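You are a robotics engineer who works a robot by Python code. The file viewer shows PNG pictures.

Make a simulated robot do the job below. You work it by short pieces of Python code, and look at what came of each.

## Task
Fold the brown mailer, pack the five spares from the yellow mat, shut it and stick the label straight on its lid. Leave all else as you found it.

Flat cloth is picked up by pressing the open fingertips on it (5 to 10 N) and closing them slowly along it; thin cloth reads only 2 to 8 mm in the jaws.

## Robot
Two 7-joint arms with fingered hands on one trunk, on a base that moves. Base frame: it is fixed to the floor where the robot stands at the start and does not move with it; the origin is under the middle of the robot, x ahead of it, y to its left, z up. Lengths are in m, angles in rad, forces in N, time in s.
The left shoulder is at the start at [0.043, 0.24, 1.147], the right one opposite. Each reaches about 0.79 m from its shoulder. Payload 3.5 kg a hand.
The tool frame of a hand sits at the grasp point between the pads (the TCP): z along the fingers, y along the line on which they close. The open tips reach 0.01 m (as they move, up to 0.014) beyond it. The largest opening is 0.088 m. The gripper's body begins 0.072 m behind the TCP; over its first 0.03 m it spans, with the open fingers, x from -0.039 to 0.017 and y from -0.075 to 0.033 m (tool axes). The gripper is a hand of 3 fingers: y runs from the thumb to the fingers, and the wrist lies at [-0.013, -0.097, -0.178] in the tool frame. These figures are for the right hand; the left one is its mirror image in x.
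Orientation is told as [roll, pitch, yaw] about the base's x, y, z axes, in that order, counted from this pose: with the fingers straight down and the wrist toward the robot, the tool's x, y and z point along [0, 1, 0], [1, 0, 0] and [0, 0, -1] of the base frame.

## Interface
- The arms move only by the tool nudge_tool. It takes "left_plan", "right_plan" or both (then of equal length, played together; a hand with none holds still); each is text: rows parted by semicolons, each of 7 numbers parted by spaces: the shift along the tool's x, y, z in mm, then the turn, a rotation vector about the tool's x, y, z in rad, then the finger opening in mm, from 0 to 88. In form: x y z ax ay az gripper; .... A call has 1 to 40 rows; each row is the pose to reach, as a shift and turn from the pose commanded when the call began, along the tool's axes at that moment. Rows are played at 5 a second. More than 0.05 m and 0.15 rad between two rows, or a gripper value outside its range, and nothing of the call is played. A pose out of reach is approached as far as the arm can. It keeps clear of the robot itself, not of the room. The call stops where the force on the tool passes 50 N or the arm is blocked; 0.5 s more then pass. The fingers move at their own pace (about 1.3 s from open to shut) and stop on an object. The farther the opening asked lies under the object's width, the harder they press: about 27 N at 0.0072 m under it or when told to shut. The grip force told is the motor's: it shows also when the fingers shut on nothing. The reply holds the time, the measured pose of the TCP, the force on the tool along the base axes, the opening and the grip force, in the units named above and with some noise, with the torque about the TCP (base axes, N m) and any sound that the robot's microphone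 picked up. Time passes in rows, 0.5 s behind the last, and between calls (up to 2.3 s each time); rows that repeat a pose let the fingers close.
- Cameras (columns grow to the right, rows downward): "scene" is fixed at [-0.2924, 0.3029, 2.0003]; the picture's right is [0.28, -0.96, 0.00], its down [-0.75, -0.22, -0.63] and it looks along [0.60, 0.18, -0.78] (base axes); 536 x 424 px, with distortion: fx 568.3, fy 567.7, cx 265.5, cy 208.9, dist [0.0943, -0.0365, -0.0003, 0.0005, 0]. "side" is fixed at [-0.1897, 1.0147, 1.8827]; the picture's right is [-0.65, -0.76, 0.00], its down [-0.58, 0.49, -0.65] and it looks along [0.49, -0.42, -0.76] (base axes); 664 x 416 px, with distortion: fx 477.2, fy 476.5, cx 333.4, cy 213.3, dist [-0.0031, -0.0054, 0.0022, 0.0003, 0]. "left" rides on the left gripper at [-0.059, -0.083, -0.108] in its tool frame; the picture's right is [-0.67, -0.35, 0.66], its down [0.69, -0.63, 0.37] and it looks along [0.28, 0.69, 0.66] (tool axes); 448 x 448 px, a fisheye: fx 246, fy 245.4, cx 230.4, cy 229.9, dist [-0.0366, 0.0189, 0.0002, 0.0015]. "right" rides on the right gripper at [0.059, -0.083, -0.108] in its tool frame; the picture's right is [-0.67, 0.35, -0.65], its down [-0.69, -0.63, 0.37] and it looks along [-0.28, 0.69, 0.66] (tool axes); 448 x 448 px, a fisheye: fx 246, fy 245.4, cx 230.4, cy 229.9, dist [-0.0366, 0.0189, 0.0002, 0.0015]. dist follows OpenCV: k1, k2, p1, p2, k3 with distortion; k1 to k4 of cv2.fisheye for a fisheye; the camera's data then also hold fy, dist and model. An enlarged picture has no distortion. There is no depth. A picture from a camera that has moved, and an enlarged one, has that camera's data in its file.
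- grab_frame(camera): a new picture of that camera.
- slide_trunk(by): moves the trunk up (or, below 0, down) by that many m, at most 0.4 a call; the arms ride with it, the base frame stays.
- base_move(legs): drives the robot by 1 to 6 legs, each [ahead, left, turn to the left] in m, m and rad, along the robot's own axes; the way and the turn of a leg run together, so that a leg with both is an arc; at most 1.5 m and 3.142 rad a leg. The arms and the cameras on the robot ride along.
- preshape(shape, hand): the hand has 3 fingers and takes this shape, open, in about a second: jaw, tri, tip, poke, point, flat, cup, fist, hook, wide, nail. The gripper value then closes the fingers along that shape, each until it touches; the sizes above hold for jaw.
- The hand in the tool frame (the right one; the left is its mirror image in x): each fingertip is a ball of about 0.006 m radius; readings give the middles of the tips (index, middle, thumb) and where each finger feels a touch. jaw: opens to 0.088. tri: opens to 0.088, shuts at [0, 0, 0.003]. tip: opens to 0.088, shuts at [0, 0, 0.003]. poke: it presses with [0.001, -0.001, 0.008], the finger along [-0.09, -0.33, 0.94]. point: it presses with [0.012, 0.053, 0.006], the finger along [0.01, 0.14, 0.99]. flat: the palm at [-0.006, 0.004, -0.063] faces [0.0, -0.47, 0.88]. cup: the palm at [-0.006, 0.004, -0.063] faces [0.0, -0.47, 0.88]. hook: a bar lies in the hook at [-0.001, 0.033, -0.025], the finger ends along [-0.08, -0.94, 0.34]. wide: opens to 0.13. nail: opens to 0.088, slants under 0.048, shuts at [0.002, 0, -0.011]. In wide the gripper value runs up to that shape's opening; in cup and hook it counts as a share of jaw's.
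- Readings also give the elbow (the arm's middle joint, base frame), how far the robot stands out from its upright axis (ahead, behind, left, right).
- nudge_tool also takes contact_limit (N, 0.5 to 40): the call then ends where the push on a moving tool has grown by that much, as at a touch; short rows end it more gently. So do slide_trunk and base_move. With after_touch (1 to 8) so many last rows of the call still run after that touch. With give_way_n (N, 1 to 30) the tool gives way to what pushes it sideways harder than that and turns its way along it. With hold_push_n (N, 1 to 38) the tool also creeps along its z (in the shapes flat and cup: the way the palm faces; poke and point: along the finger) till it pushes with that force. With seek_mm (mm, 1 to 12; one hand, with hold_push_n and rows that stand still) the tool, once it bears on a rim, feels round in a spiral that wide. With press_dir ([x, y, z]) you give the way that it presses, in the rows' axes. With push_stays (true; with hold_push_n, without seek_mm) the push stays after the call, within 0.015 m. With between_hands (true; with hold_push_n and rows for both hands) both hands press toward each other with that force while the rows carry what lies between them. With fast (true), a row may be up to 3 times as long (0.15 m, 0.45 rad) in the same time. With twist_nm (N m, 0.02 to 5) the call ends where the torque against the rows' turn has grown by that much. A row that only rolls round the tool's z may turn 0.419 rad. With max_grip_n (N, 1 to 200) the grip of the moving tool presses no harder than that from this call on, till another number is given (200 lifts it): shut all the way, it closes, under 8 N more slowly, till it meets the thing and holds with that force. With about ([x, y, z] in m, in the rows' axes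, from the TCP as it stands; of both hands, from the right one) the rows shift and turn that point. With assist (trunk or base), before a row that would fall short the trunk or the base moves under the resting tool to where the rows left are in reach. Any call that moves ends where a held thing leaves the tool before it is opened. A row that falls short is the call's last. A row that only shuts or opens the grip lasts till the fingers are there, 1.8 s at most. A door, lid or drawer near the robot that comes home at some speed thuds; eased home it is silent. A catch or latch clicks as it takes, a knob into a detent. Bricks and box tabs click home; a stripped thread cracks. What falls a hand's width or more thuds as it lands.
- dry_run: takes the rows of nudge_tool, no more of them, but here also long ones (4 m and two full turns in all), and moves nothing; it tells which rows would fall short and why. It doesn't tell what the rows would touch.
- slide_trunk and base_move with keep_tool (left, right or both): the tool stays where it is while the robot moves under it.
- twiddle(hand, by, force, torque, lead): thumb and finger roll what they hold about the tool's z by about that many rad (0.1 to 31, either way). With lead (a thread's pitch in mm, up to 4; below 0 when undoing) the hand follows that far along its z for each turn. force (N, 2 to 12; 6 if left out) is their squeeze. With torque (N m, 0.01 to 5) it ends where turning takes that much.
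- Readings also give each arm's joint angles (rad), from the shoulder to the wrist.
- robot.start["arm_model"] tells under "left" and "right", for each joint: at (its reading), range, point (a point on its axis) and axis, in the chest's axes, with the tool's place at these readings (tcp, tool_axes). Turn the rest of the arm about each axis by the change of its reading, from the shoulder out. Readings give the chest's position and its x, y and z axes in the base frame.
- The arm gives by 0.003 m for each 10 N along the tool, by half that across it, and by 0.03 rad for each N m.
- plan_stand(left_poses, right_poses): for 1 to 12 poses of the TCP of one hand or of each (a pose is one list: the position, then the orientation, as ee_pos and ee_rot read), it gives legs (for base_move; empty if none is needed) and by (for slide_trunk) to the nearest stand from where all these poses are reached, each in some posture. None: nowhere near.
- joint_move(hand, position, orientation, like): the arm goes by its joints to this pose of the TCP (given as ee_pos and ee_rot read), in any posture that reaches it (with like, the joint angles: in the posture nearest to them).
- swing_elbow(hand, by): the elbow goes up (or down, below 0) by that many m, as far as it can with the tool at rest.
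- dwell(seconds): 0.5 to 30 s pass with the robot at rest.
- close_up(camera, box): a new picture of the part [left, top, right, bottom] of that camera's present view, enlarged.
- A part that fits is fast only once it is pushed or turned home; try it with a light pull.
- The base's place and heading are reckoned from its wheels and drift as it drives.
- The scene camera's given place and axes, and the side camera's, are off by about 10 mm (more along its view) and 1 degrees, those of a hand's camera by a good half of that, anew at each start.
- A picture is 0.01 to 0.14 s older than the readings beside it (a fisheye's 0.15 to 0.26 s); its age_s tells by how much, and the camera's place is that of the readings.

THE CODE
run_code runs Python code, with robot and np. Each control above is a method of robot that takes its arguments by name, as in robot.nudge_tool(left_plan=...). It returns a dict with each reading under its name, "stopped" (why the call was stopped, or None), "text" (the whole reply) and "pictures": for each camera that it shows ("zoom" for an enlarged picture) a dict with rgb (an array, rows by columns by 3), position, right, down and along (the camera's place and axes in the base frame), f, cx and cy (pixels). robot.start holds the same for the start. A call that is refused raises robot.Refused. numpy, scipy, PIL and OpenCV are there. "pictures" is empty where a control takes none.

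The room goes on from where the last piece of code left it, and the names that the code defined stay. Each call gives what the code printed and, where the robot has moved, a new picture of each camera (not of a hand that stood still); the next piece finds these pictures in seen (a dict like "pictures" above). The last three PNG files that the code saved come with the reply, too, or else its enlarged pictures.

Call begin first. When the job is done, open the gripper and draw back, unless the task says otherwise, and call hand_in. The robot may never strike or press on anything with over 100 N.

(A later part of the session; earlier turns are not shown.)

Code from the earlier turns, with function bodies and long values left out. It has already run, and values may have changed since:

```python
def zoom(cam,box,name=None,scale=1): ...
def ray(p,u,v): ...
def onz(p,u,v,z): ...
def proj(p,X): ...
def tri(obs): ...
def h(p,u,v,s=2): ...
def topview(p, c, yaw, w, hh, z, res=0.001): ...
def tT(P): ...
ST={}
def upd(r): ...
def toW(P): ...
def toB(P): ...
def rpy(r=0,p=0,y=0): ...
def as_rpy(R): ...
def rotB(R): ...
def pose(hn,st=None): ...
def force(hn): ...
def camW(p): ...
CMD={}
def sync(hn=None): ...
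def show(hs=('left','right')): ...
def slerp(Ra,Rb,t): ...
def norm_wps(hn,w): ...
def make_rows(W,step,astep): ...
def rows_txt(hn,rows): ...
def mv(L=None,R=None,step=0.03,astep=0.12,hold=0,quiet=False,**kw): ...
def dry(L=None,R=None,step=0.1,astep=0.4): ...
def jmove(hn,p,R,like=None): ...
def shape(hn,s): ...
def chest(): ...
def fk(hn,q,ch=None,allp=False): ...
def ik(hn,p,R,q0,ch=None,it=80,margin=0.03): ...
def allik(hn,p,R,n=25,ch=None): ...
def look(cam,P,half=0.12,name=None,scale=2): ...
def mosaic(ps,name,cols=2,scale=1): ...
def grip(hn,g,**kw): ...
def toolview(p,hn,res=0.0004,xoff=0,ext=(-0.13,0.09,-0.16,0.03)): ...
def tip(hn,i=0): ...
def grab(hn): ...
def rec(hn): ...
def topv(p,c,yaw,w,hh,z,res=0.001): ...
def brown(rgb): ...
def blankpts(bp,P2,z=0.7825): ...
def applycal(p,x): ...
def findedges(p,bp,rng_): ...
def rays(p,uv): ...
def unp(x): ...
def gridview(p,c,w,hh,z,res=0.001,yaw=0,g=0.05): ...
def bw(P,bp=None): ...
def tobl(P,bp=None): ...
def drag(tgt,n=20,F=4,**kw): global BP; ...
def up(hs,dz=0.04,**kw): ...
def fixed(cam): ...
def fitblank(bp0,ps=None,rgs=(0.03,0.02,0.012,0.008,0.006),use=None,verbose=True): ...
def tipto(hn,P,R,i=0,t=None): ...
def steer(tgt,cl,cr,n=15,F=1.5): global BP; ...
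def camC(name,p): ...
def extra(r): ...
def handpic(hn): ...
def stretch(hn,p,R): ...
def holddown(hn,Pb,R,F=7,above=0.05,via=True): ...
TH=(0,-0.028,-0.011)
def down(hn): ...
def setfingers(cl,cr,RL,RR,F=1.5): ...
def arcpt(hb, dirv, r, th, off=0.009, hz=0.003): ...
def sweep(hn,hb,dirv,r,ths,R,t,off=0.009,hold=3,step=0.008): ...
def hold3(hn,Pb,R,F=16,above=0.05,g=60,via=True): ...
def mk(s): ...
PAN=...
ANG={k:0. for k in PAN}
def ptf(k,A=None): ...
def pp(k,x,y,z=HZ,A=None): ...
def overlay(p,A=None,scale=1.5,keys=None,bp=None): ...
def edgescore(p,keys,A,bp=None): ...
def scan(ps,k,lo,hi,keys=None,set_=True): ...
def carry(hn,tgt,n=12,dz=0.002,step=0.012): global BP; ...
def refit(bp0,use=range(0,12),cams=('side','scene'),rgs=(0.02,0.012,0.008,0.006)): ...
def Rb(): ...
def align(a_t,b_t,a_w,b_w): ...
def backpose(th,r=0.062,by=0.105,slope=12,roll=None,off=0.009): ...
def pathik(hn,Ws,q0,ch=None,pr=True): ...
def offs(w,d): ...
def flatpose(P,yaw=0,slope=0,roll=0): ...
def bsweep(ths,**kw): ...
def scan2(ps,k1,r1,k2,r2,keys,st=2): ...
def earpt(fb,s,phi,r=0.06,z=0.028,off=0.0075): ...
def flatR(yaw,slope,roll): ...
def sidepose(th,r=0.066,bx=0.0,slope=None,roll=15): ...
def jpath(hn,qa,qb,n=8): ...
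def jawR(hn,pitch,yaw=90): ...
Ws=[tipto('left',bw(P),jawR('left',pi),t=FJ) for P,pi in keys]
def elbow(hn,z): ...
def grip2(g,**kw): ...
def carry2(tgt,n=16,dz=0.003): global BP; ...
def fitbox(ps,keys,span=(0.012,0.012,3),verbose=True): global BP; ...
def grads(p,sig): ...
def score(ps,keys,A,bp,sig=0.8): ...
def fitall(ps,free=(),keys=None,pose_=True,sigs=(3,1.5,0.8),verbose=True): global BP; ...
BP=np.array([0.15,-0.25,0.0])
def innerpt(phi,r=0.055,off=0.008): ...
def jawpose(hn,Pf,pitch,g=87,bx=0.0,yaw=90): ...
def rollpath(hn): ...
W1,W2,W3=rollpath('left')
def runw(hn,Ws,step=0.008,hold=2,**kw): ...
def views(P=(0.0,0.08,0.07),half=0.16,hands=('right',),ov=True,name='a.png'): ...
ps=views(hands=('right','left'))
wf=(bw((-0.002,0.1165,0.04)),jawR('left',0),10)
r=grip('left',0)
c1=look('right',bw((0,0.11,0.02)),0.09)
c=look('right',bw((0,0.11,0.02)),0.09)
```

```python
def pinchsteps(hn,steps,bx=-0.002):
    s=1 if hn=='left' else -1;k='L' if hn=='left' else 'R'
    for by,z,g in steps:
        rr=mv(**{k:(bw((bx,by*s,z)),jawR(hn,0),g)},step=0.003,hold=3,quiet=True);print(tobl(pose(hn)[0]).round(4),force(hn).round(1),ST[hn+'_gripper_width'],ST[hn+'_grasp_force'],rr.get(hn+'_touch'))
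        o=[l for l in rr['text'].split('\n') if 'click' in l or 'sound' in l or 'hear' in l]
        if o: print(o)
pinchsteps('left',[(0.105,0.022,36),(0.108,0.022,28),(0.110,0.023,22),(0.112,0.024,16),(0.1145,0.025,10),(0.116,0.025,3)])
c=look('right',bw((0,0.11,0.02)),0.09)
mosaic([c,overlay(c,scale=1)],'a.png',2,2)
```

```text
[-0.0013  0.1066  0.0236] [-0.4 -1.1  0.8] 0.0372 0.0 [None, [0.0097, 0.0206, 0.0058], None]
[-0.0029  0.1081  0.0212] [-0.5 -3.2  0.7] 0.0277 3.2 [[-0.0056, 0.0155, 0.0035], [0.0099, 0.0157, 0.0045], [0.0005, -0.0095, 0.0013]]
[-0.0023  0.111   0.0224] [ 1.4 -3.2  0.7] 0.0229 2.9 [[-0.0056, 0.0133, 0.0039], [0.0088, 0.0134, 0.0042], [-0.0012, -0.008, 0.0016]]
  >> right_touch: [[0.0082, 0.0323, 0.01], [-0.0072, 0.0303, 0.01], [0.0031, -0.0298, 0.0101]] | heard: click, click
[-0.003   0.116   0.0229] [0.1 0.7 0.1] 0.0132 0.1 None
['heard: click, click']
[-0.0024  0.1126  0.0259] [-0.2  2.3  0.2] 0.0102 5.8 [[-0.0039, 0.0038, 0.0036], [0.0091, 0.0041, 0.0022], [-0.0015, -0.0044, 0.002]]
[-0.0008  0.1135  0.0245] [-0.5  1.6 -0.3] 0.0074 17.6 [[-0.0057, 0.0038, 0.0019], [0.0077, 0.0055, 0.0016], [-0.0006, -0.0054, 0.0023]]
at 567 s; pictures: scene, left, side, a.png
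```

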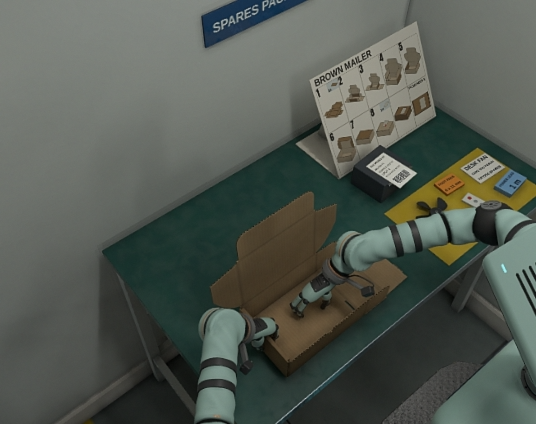

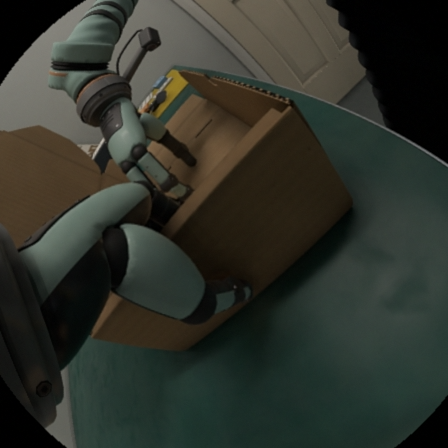

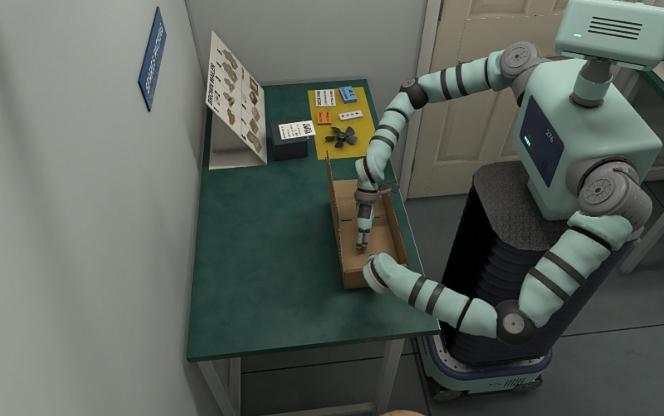

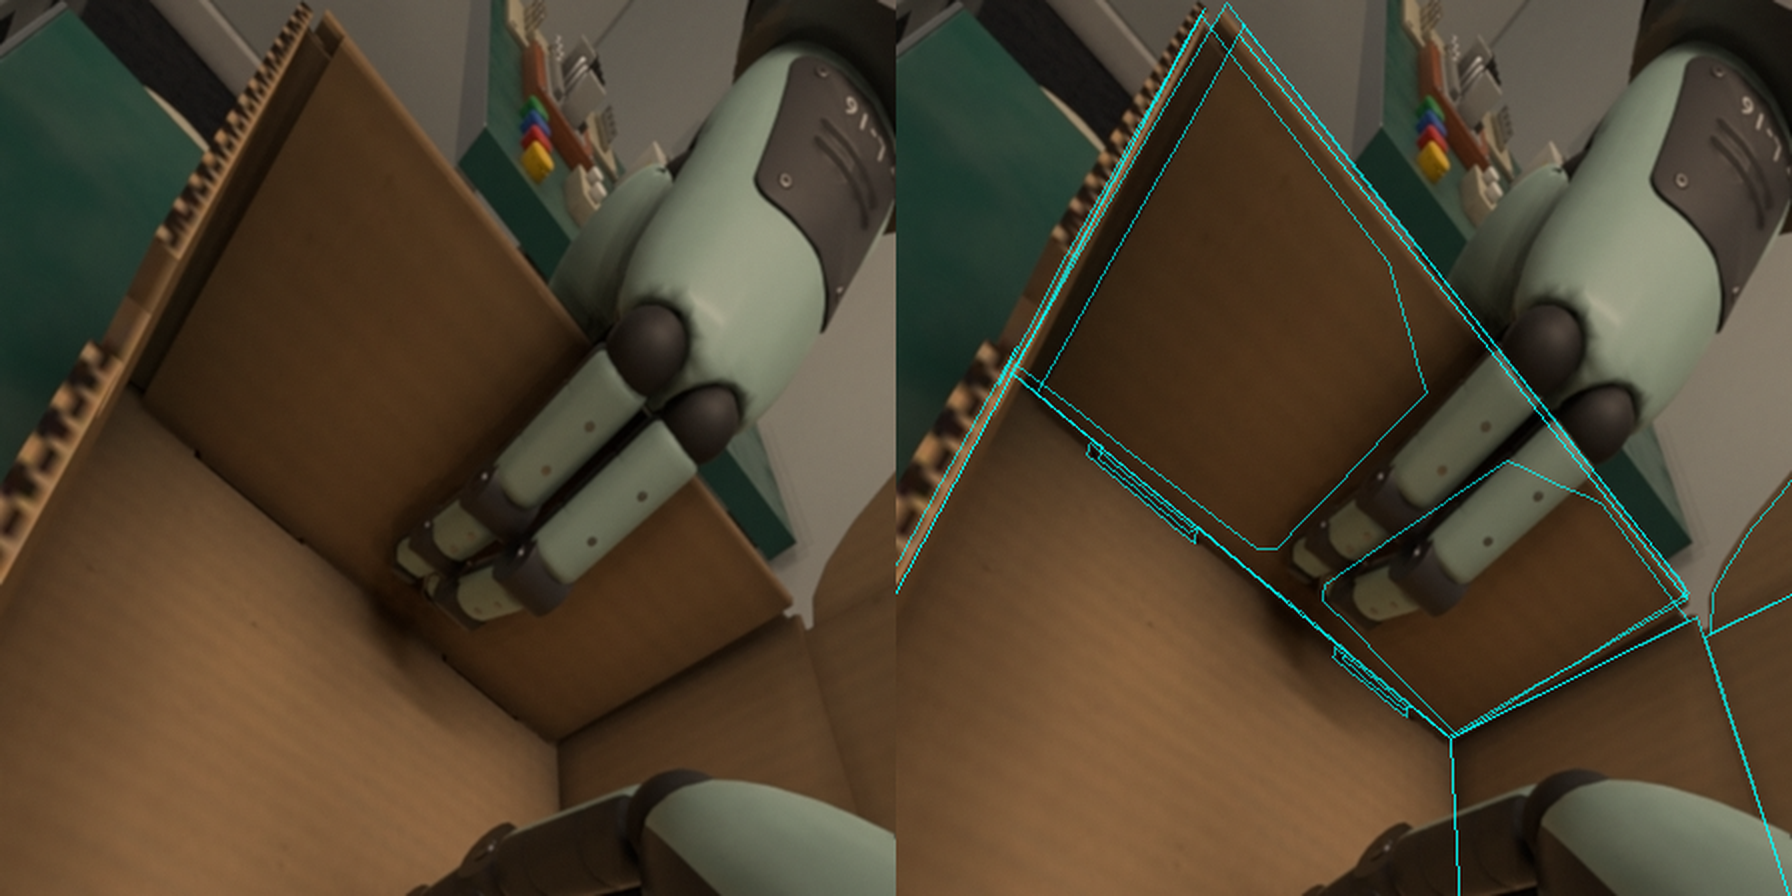

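```python
grip('left',36)
up(['left'],0.11,step=0.02)
up(['right'],0.11,step=0.02)
mv(R=(bw((-0.04,-0.26,0.13)),rpy(0,-10,60)),quiet=True)
r=upd(robot.slide_trunk(by=-0.03));extra(r);sync()
mv(L=(pose('left')[0]+[-0.04,0,0.02],),R=(pose('right')[0]+[-0.04,0,0.02],),quiet=True)
r=upd(robot.base_move(legs=[[0.03,0,0]]));extra(r);sync();print(chest()[0])
a=look('side',bw((0.03,0,0.08)),0.27);b=look('scene',bw((0.03,0,0.08)),0.27)
ANG.update(earFL=90,earBL=90,back=87)
KEYS=[k for k in PAN if k not in('earFL','earBL','slot0','slot2')]
fitall([a,b],['front','back','lid'],KEYS)
yb=np.degrees(BP[2])
mv(L=(bw((0.0,0.035,0.13)),rpy(0,0,yb-70)),quiet=True)
grip('left',52,max_grip_n=200)
hold3('left',(0.0,0.035),rpy(0,0,yb-70),22,g=52,above=0.05)
shape('right','point');print(ST['right_fingertips'])
mosaic([overlay(a),overlay(b)],'a.png',2)
```

```text
>> stopped in row 3 (right hand): the held thing left the tool; the commanded pose is now the measured one
[-0.2857 -0.2509  1.1628]
box [ 0.151  -0.2493] 0.2 {'front': 86.9, 'back': 87.0, 'lid': -0.6}
  >> left_touch: [[-0.0082, 0.0352, 0.0083], [0.0075, 0.0297, 0.0087], [-0.0033, -0.0353, 0.0084]]
left p [ 0.1507 -0.2155  0.7921] rpy [ -0.   -0.1 -69.6] F [ 0.9  2.1 22.2] w 0.051 gf 0.0 jaw
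  >> left_touch: [-, [0.008, 0.0316, 0.0099], [-0.0027, -0.0362, 0.0092]]
[[0.0115, 0.0569, -0.0033], [-0.007, -0.0064, -0.0446], [0.0154, 0.029, -0.0215]]
at 586 s; pictures: scene, right, left, side, a.png
```

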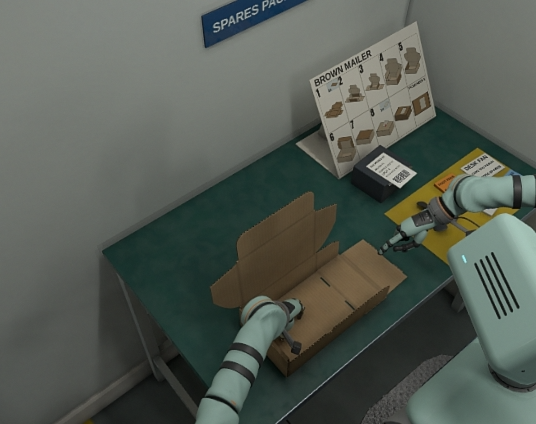

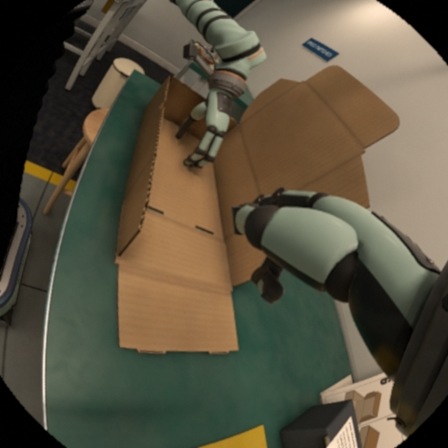

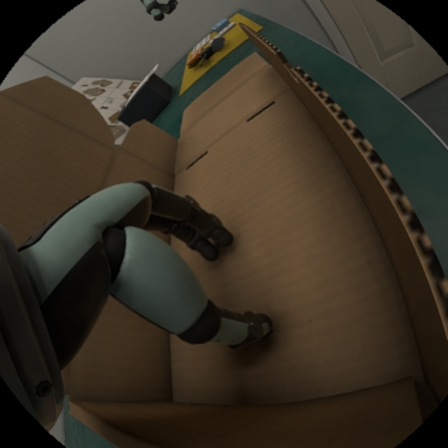

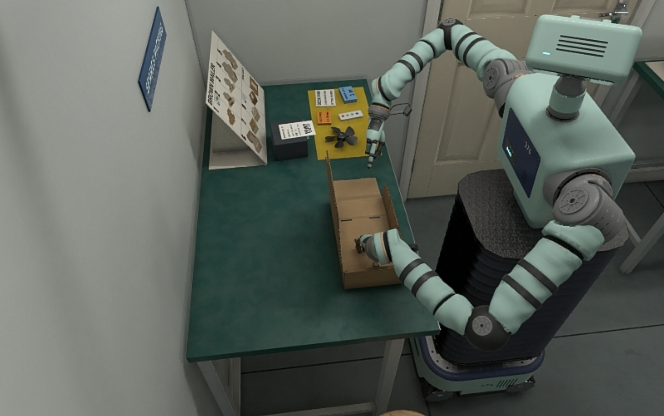

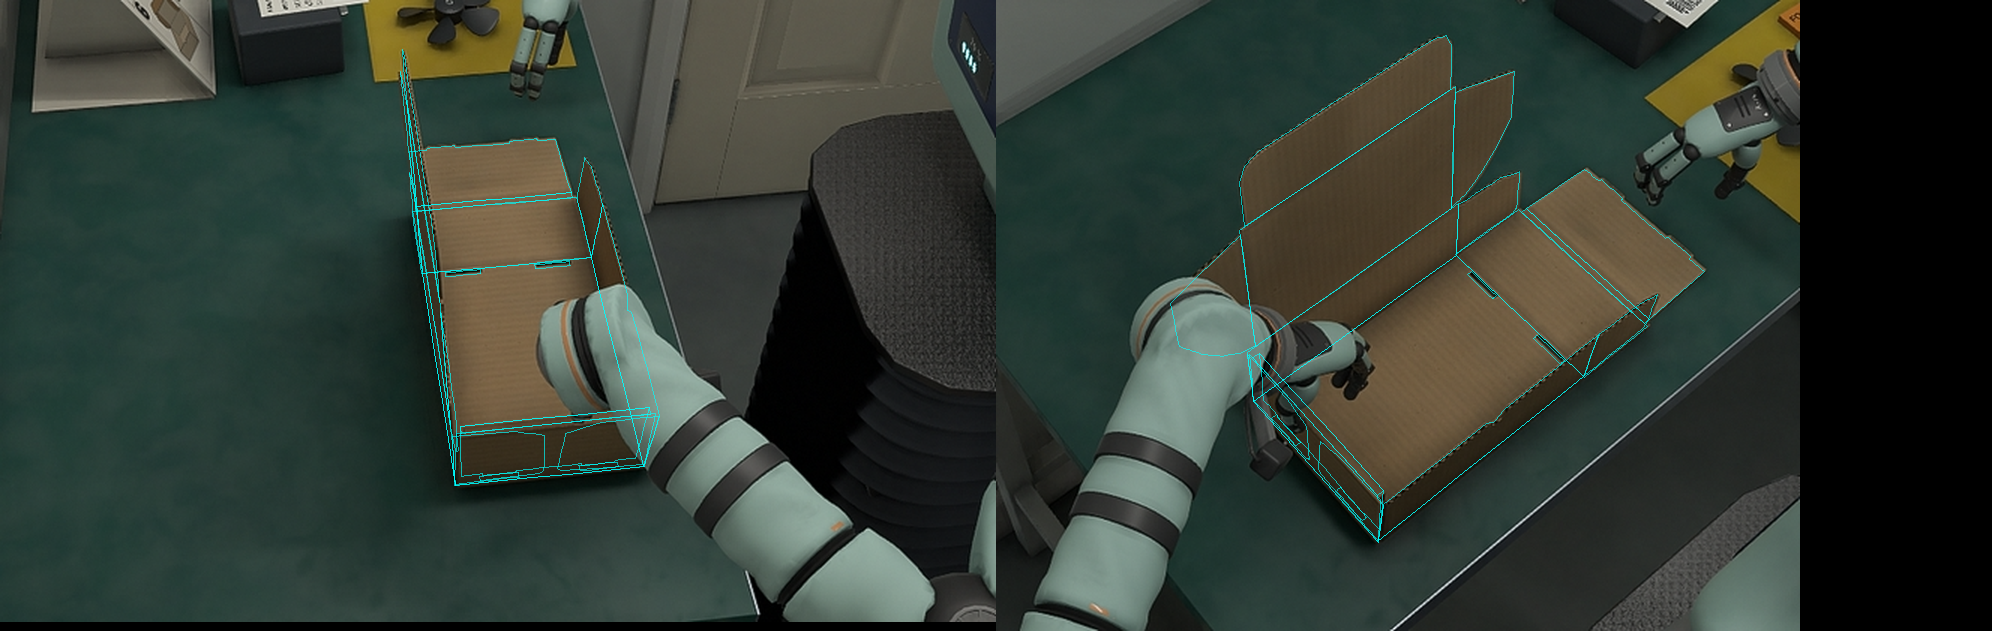

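```python
def up(hs,dz=0.04,**kw):
    tg={k:pose(k)[0]+[0,0,dz] for k in hs}
    for i in range(3):
        r=mv(**{('L' if k=='left' else 'R'):(tg[k],) for k in hs},quiet=True,**kw)
        if not r['stopped']: return r
        if 'left the tool' not in r['stopped']: raise RuntimeError(r['stopped'])
    raise RuntimeError('up')
RE=rpy(0,-24,yb+80);IR=(0.0105,0.053,0.001)
P0=earpt(1,-1,0,z=0.04)+[0.014,0,0]
pre=[tipto('right',bw((0.02,-0.24,0.07)),RE,t=IR),tipto('right',bw((0.105,-0.225,0.05)),RE,t=IR),tipto('right',bw(P0),RE,t=IR)]
print([round(stretch('right',*w),3) for w in pre])
mv(R=pre[0],quiet=True);print(ST['right_fingertips'],ST['right_joint angles'])
mv(R=pre[1:],step=0.015,quiet=True)
Ws=[tipto('right',bw(earpt(1,-1,p,z=0.04,off=0.007)),RE,t=IR) for p in range(0,136,11)]
for w in(Ws[:4],Ws[4:7],Ws[7:10],Ws[10:]):
    rr=mv(R=w,step=0.007,hold=2,quiet=True);print(force('right').round(1),rr.get('right_touch'))
mv(R=[tipto('right',bw(earpt(1,-1,p,z=0.04)),RE,t=IR) for p in(115,95,75)],step=0.01,quiet=True)
mv(R=tipto('right',bw((0.0,-0.215,0.045)),RE,t=IR),step=0.02,quiet=True)
ANG['earBR']=90
ps=[look('side',bw((0,-0.1,0.05)),0.16),look('scene',bw((0,-0.1,0.05)),0.16),handpic('left'),handpic('right')]
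scan(ps,'earBR',60,110)
mosaic([overlay(p) for p in ps[:2]],'a.png',2)
```

```text
[np.float64(0.51), np.float64(0.582), np.float64(0.571)]
[[0.0105, 0.0529, -0.0003], [-0.0083, -0.0054, -0.0476], [0.0146, 0.0255, -0.0224]] [0.546, 1.007, -0.518, 1.318, 2.585, -1.384, -1.159]
Traceback (most recent call last):
  File "code83", line 14, in <module>
    mv(R=pre[1:],step=0.015,quiet=True)
    ~~^^^^^^^^^^^^^^^^^^^^^^^^^^^^^^^^^
RuntimeError: stretch right 0.582
at 588 s; pictures: scene, right, left, side
```

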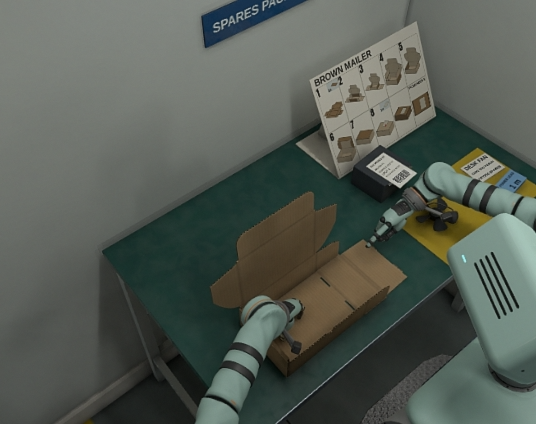

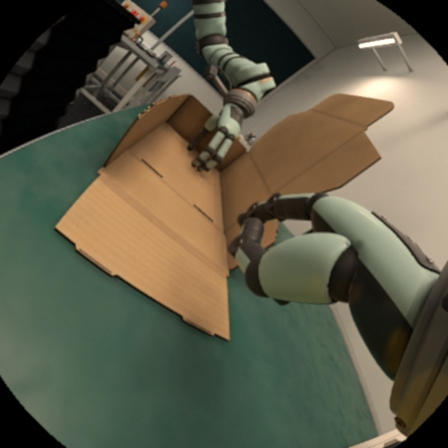

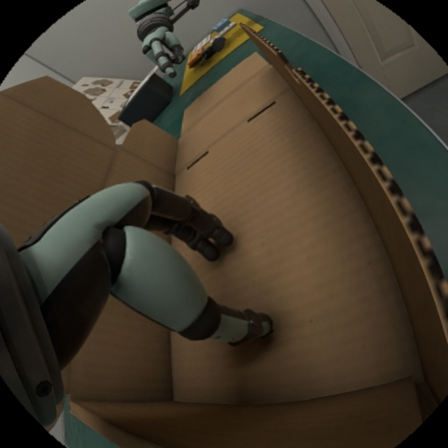

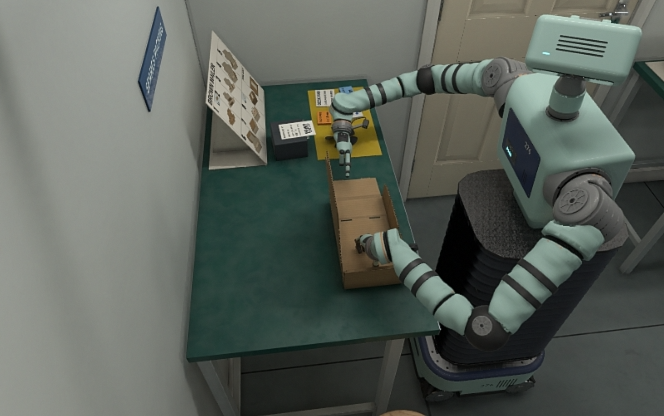

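```python
RE=rpy(0,-14,yb+62)
P0=earpt(1,-1,0,r=0.064,z=0.036)+[0.018,0,0]
pre=[tipto('right',bw((0.05,-0.215,0.045)),RE,t=IR),tipto('right',bw((0.108,-0.21,0.038)),RE,t=IR),tipto('right',bw(P0),RE,t=IR)]
print([round(stretch('right',*w),3) for w in pre])
mv(R=pre,step=0.015,quiet=True)
Ws=[tipto('right',bw(earpt(1,-1,p,r=0.064,z=0.036,off=0.007)),rpy(0,-14-p*0.07,yb+62+p*0.1),t=IR) for p in range(0,136,11)]
for w in(Ws[:4],Ws[4:7],Ws[7:10],Ws[10:]):
    rr=mv(R=w,step=0.007,hold=2,quiet=True);print(force('right').round(1),rr.get('right_touch'))
mv(R=Ws[::-1][1:7],step=0.01,quiet=True)
mv(R=tipto('right',bw((0.0,-0.215,0.045)),RE,t=IR),step=0.02,quiet=True)
ANG['earBR']=90
ps=[look('side',bw((0,-0.1,0.05)),0.16),look('scene',bw((0,-0.1,0.05)),0.16),handpic('left'),handpic('right')]
scan(ps,'earBR',60,110)
mosaic([overlay(p) for p in ps[:2]],'a.png',2)
```

```text
[np.float64(0.463), np.float64(0.513), np.float64(0.506)]
[ 0.9 -0.7 -0.1] [[0.0168, 0.0503, -0.0152], None, None]
[-0.1 -0.6  0.5] [[0.0154, 0.0581, 0.0044], None, None]
[ 0.1 -1.   0.6] [[0.0097, 0.0579, 0.0043], None, None]
[-0.9 -0.3 -0.2] [[0.0089, 0.0582, 0.0041], None, None]
earBR best 90.0 per picture [91. 91. 79. 77.]
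at 601 s; pictures: scene, right, left, side, a.png
```

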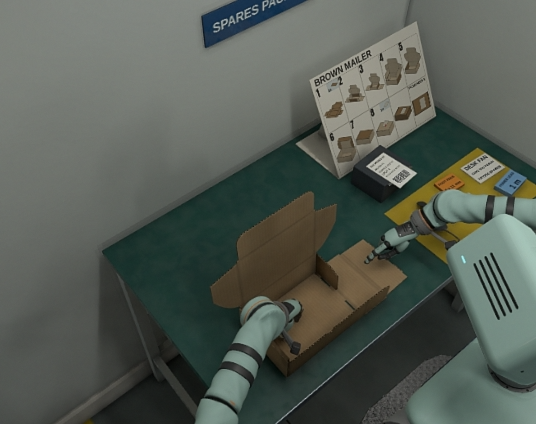

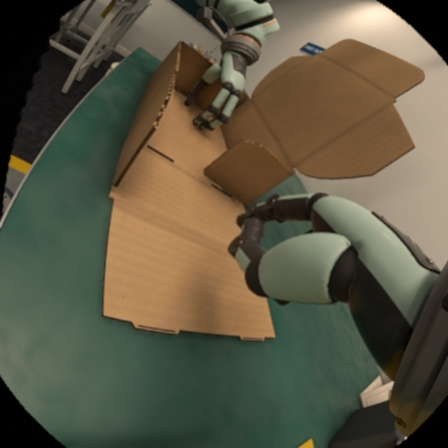

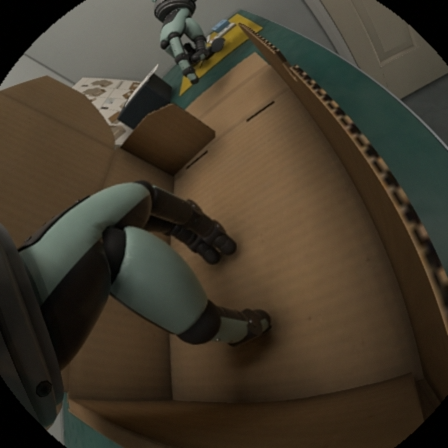

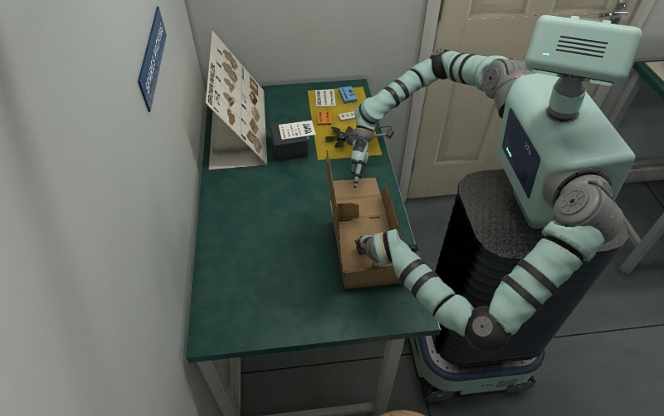

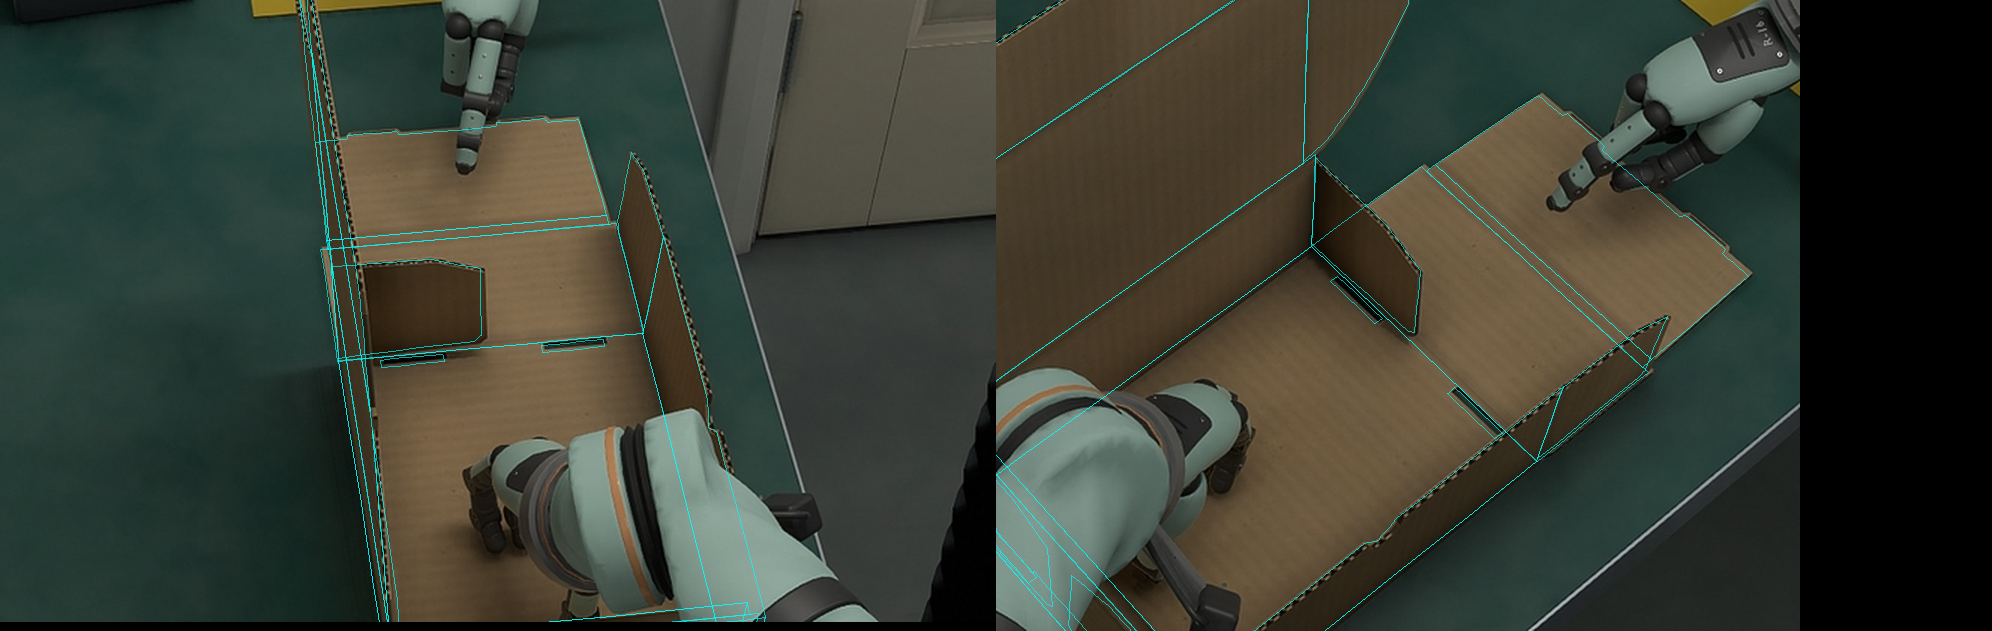

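```python
P0=earpt(-1,-1,0,r=0.062,z=0.036)+[-0.014,0,0]
pre=[tipto('right',bw((-0.05,-0.218,0.04)),RE,t=IR),tipto('right',bw((-0.11,-0.215,0.038)),RE,t=IR),tipto('right',bw(P0),RE,t=IR)]
mv(R=pre,step=0.015,quiet=True)
Ws=[tipto('right',bw(earpt(-1,-1,p,r=0.062,z=0.036,off=0.007)),rpy(0,-14-p*0.07,yb+62+p*0.12),t=IR) for p in range(0,136,11)]
for w in(Ws[:4],Ws[4:7],Ws[7:10],Ws[10:]):
    rr=mv(R=w,step=0.007,hold=2,quiet=True);print(force('right').round(1),rr.get('right_touch'))
mv(R=Ws[::-1][1:7],step=0.01,quiet=True)
mv(R=tipto('right',bw((-0.02,-0.23,0.06)),RE,t=IR),step=0.02,quiet=True)
ANG['earFR']=90
ps=[look('side',bw((0,-0.1,0.05)),0.16),look('scene',bw((0,-0.1,0.05)),0.16)]
scan(ps,'earFR',60,110)
mosaic([overlay(p) for p in ps[:2]],'a.png',2)
```

```text
[ 0.1 -0.4  0.1] [[0.0079, 0.0575, 0.0039], None, None]
[-0.1 -0.6 -0.5] [[0.0078, 0.0568, 0.0043], None, None]
[ 0.1 -2.  -0.3] [[0.0147, 0.0562, 0.004], None, None]
[ 0.6  0.5 -0.1] [[0.0146, 0.0581, 0.0041], None, None]
earFR best 89.0 per picture [88. 89.]
at 617 s; pictures: scene, right, side, a.png
```

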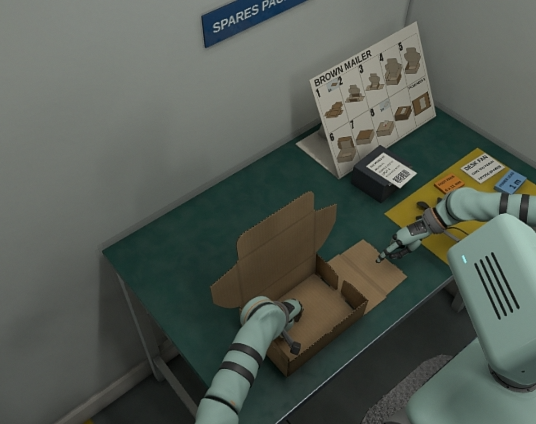

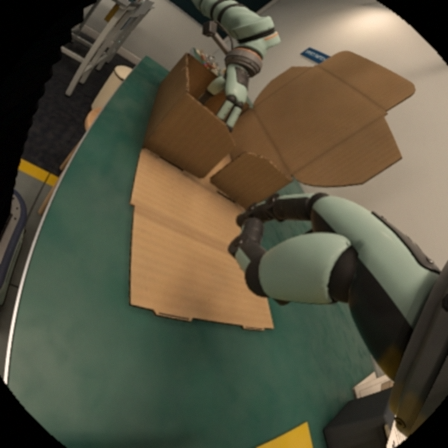

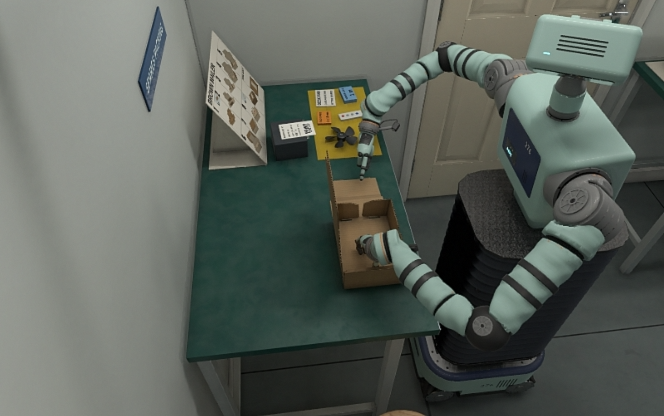

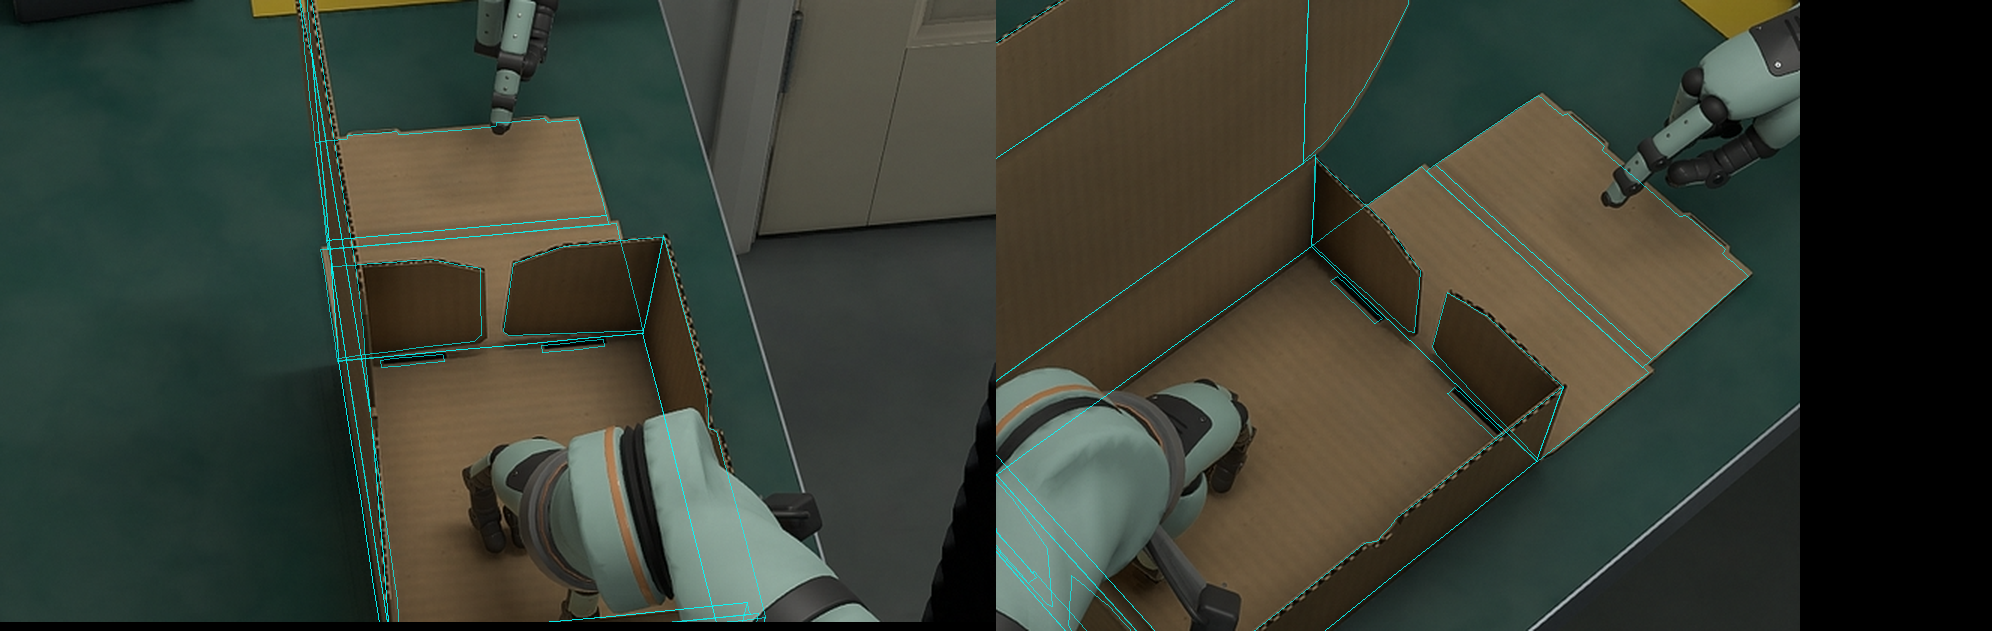

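```python
shape('right','nail');grip('right',44,max_grip_n=200)
RH=rpy(0,-30,yb+72)
mv(R=tipto('right',bw((-0.035,-0.305,0.07)),RH,t=TH),quiet=True)
up(['left'],0.11,step=0.02)
grip('left',45)
mv(L=(bw((-0.085,-0.035,0.115)),rpy(0,0,yb)),quiet=True)
mv(L=(bw((-0.085,-0.035,0.06)),),step=0.015,quiet=True)
grip('left',0,max_grip_n=15);r=grip('left',0);extra(r)
def tiltpt(P,ang):
    a=np.radians(ang);d=np.array(P)-[0.083,0,0];return np.array([0.083+d[0]*np.cos(a)+d[2]*np.sin(a),P[1],-d[0]*np.sin(a)+d[2]*np.cos(a)])
G0=tobl(CMD['left'][0])
mv(L=[(bw(tiltpt(G0,an)),rpy(0,an*0.7,yb)) for an in(3,6,9,12.5)],step=0.005,hold=2)
mv(R=tipto('right',bw((-0.035,-0.305,0.04)),RH,t=TH),quiet=True)
ps=[look('side',bw((0,-0.2,0.03)),0.16),handpic('right')]
mosaic(ps,'a.png',2,1.5)
```

```text
>> left_touch: [[-0.0085, 0.0265, 0.0098], [0.0085, 0.0286, 0.01], [-0.0039, -0.0343, 0.0086]]
  >> stopped in row 3 (left hand): the held thing left the tool; the commanded pose is now the measured one
  >> left_touch: [[-0.01, -0.0024, 0.0029], [0.0092, -0.0019, 0.0026], [-0.0014, -0.005, 0.0019]]
  >> left_touch: [[-0.0044, -0.0006, 0.0028], [0.0104, -0.0007, 0.0029], [0.0004, -0.0044, 0.0017]]
left p [ 0.0826 -0.2842  0.8739] rpy [0.1 8.8 0. ] F [-1.1 -0.9  0.1] w 0.0 gf 14.3 jaw
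at 634 s; pictures: scene, right, left, side, a.png
```

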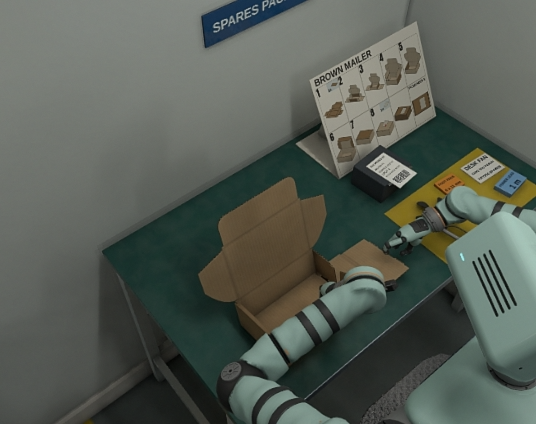

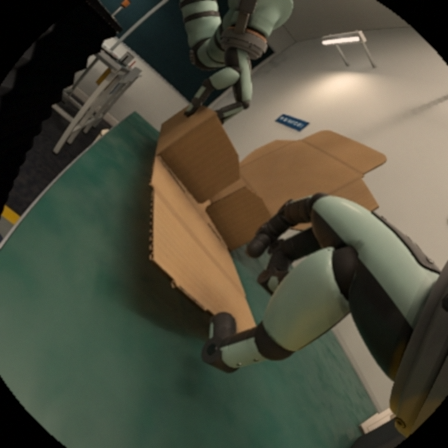

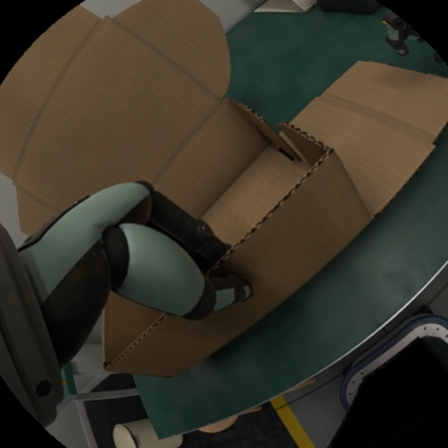

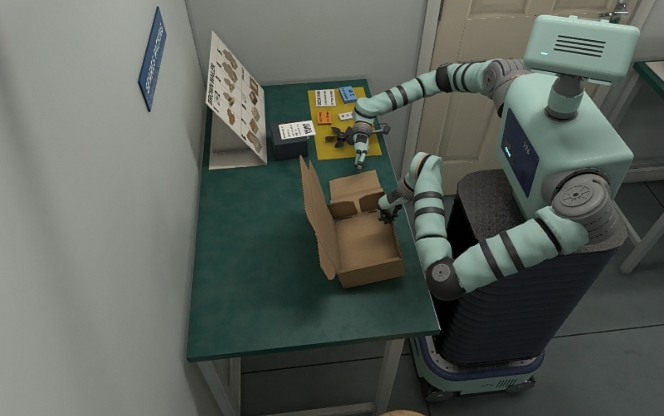

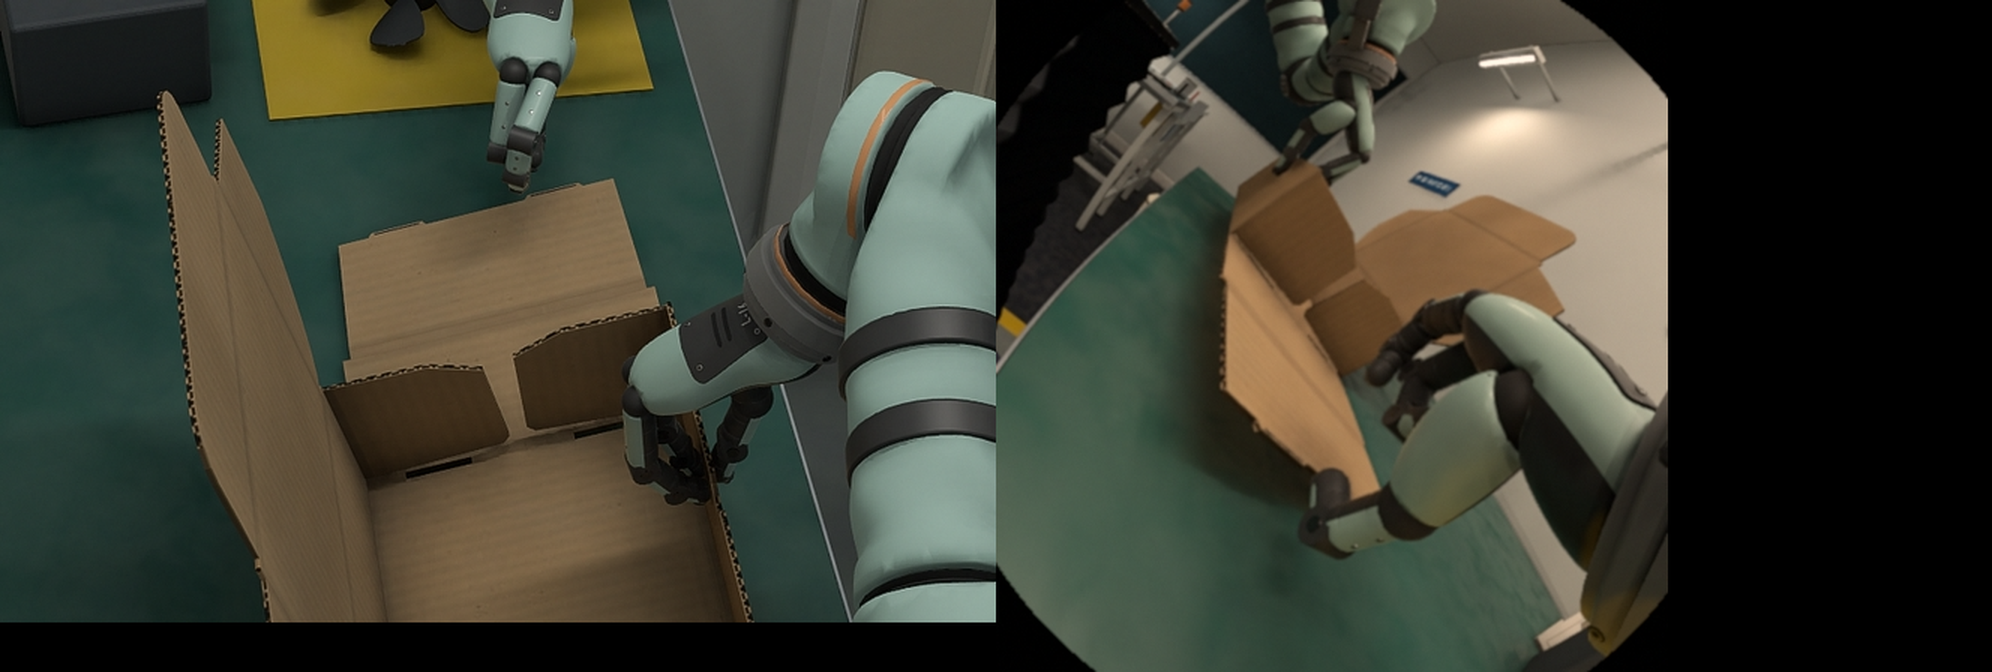

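```python
X_,e=tri([h(ps[0],612,180,1.5),h(ps[1],228,389,1.5)]);print(tobl(X_),e,tobl(onz(*h(ps[0],339,245,1.5),0.783)))
mv(R=[tipto('right',bw((-0.02,-0.302,0.02)),RH,t=TH),tipto('right',bw((-0.02,-0.300,0.0095)),RH,t=TH)],step=0.008,hold=2)
print(tobl(tip('right',2)))
mv(R=tipto('right',bw((-0.02,-0.272,0.0095)),RH,t=TH),step=0.005,hold=2,contact_limit=4)
print(tobl(tip('right',2)))
c1=handpic('right')
mv(L=[(bw(tiltpt(G0,an)),rpy(0,an*0.7,yb)) for an in(9,6,3,0)],step=0.005,hold=2)
mosaic([c1,handpic('right')],'a.png',2,1.5)
```

```text
[-0.0751 -0.284   0.0347] [0.0016, 0.0016] [ 0.0735 -0.2846  0.003 ]
  >> left_touch: [[-0.0053, -0.0004, 0.0029], [0.0105, -0.0005, 0.003], [-0.0005, -0.0038, 0.0025]] | right_touch: [-, -, [-0.0022, -0.0482, -0.0122]]
right p [ 0.1406 -0.5231  0.7939] rpy [  0.3 -29.9  72. ] F [-0.2 -0.   4. ] w 0.0438 gf 0.1 nail
[-0.0203 -0.3028  0.0097]
  >> left_touch: [[-0.0054, -0.0012, 0.0031], [0.0097, -0.0013, 0.0036], [-0.0004, -0.0035, 0.0026]] | right_touch: [-, -, [-0.0016, -0.0489, -0.0137]]
right p [ 0.1418 -0.4962  0.7928] rpy [  0.4 -29.9  71.8] F [-0.2 -1.3  2.8] w 0.0433 gf 0.0 nail
[-0.0197 -0.2763  0.008 ]
  >> left_touch: [[-0.0038, -0.0005, 0.0034], [0.01, -0.0007, 0.0028], [0.0009, -0.0035, 0.0021]] | right_touch: [-, -, [-0.0021, -0.0452, -0.0123]]
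left p [ 0.0658 -0.2849  0.8388] rpy [ 0.1 -0.2  0.5] F [ 0.7 -0.4  0.8] w 0.0 gf 15.3 jaw
at 640 s; pictures: scene, right, left, side, a.png
```

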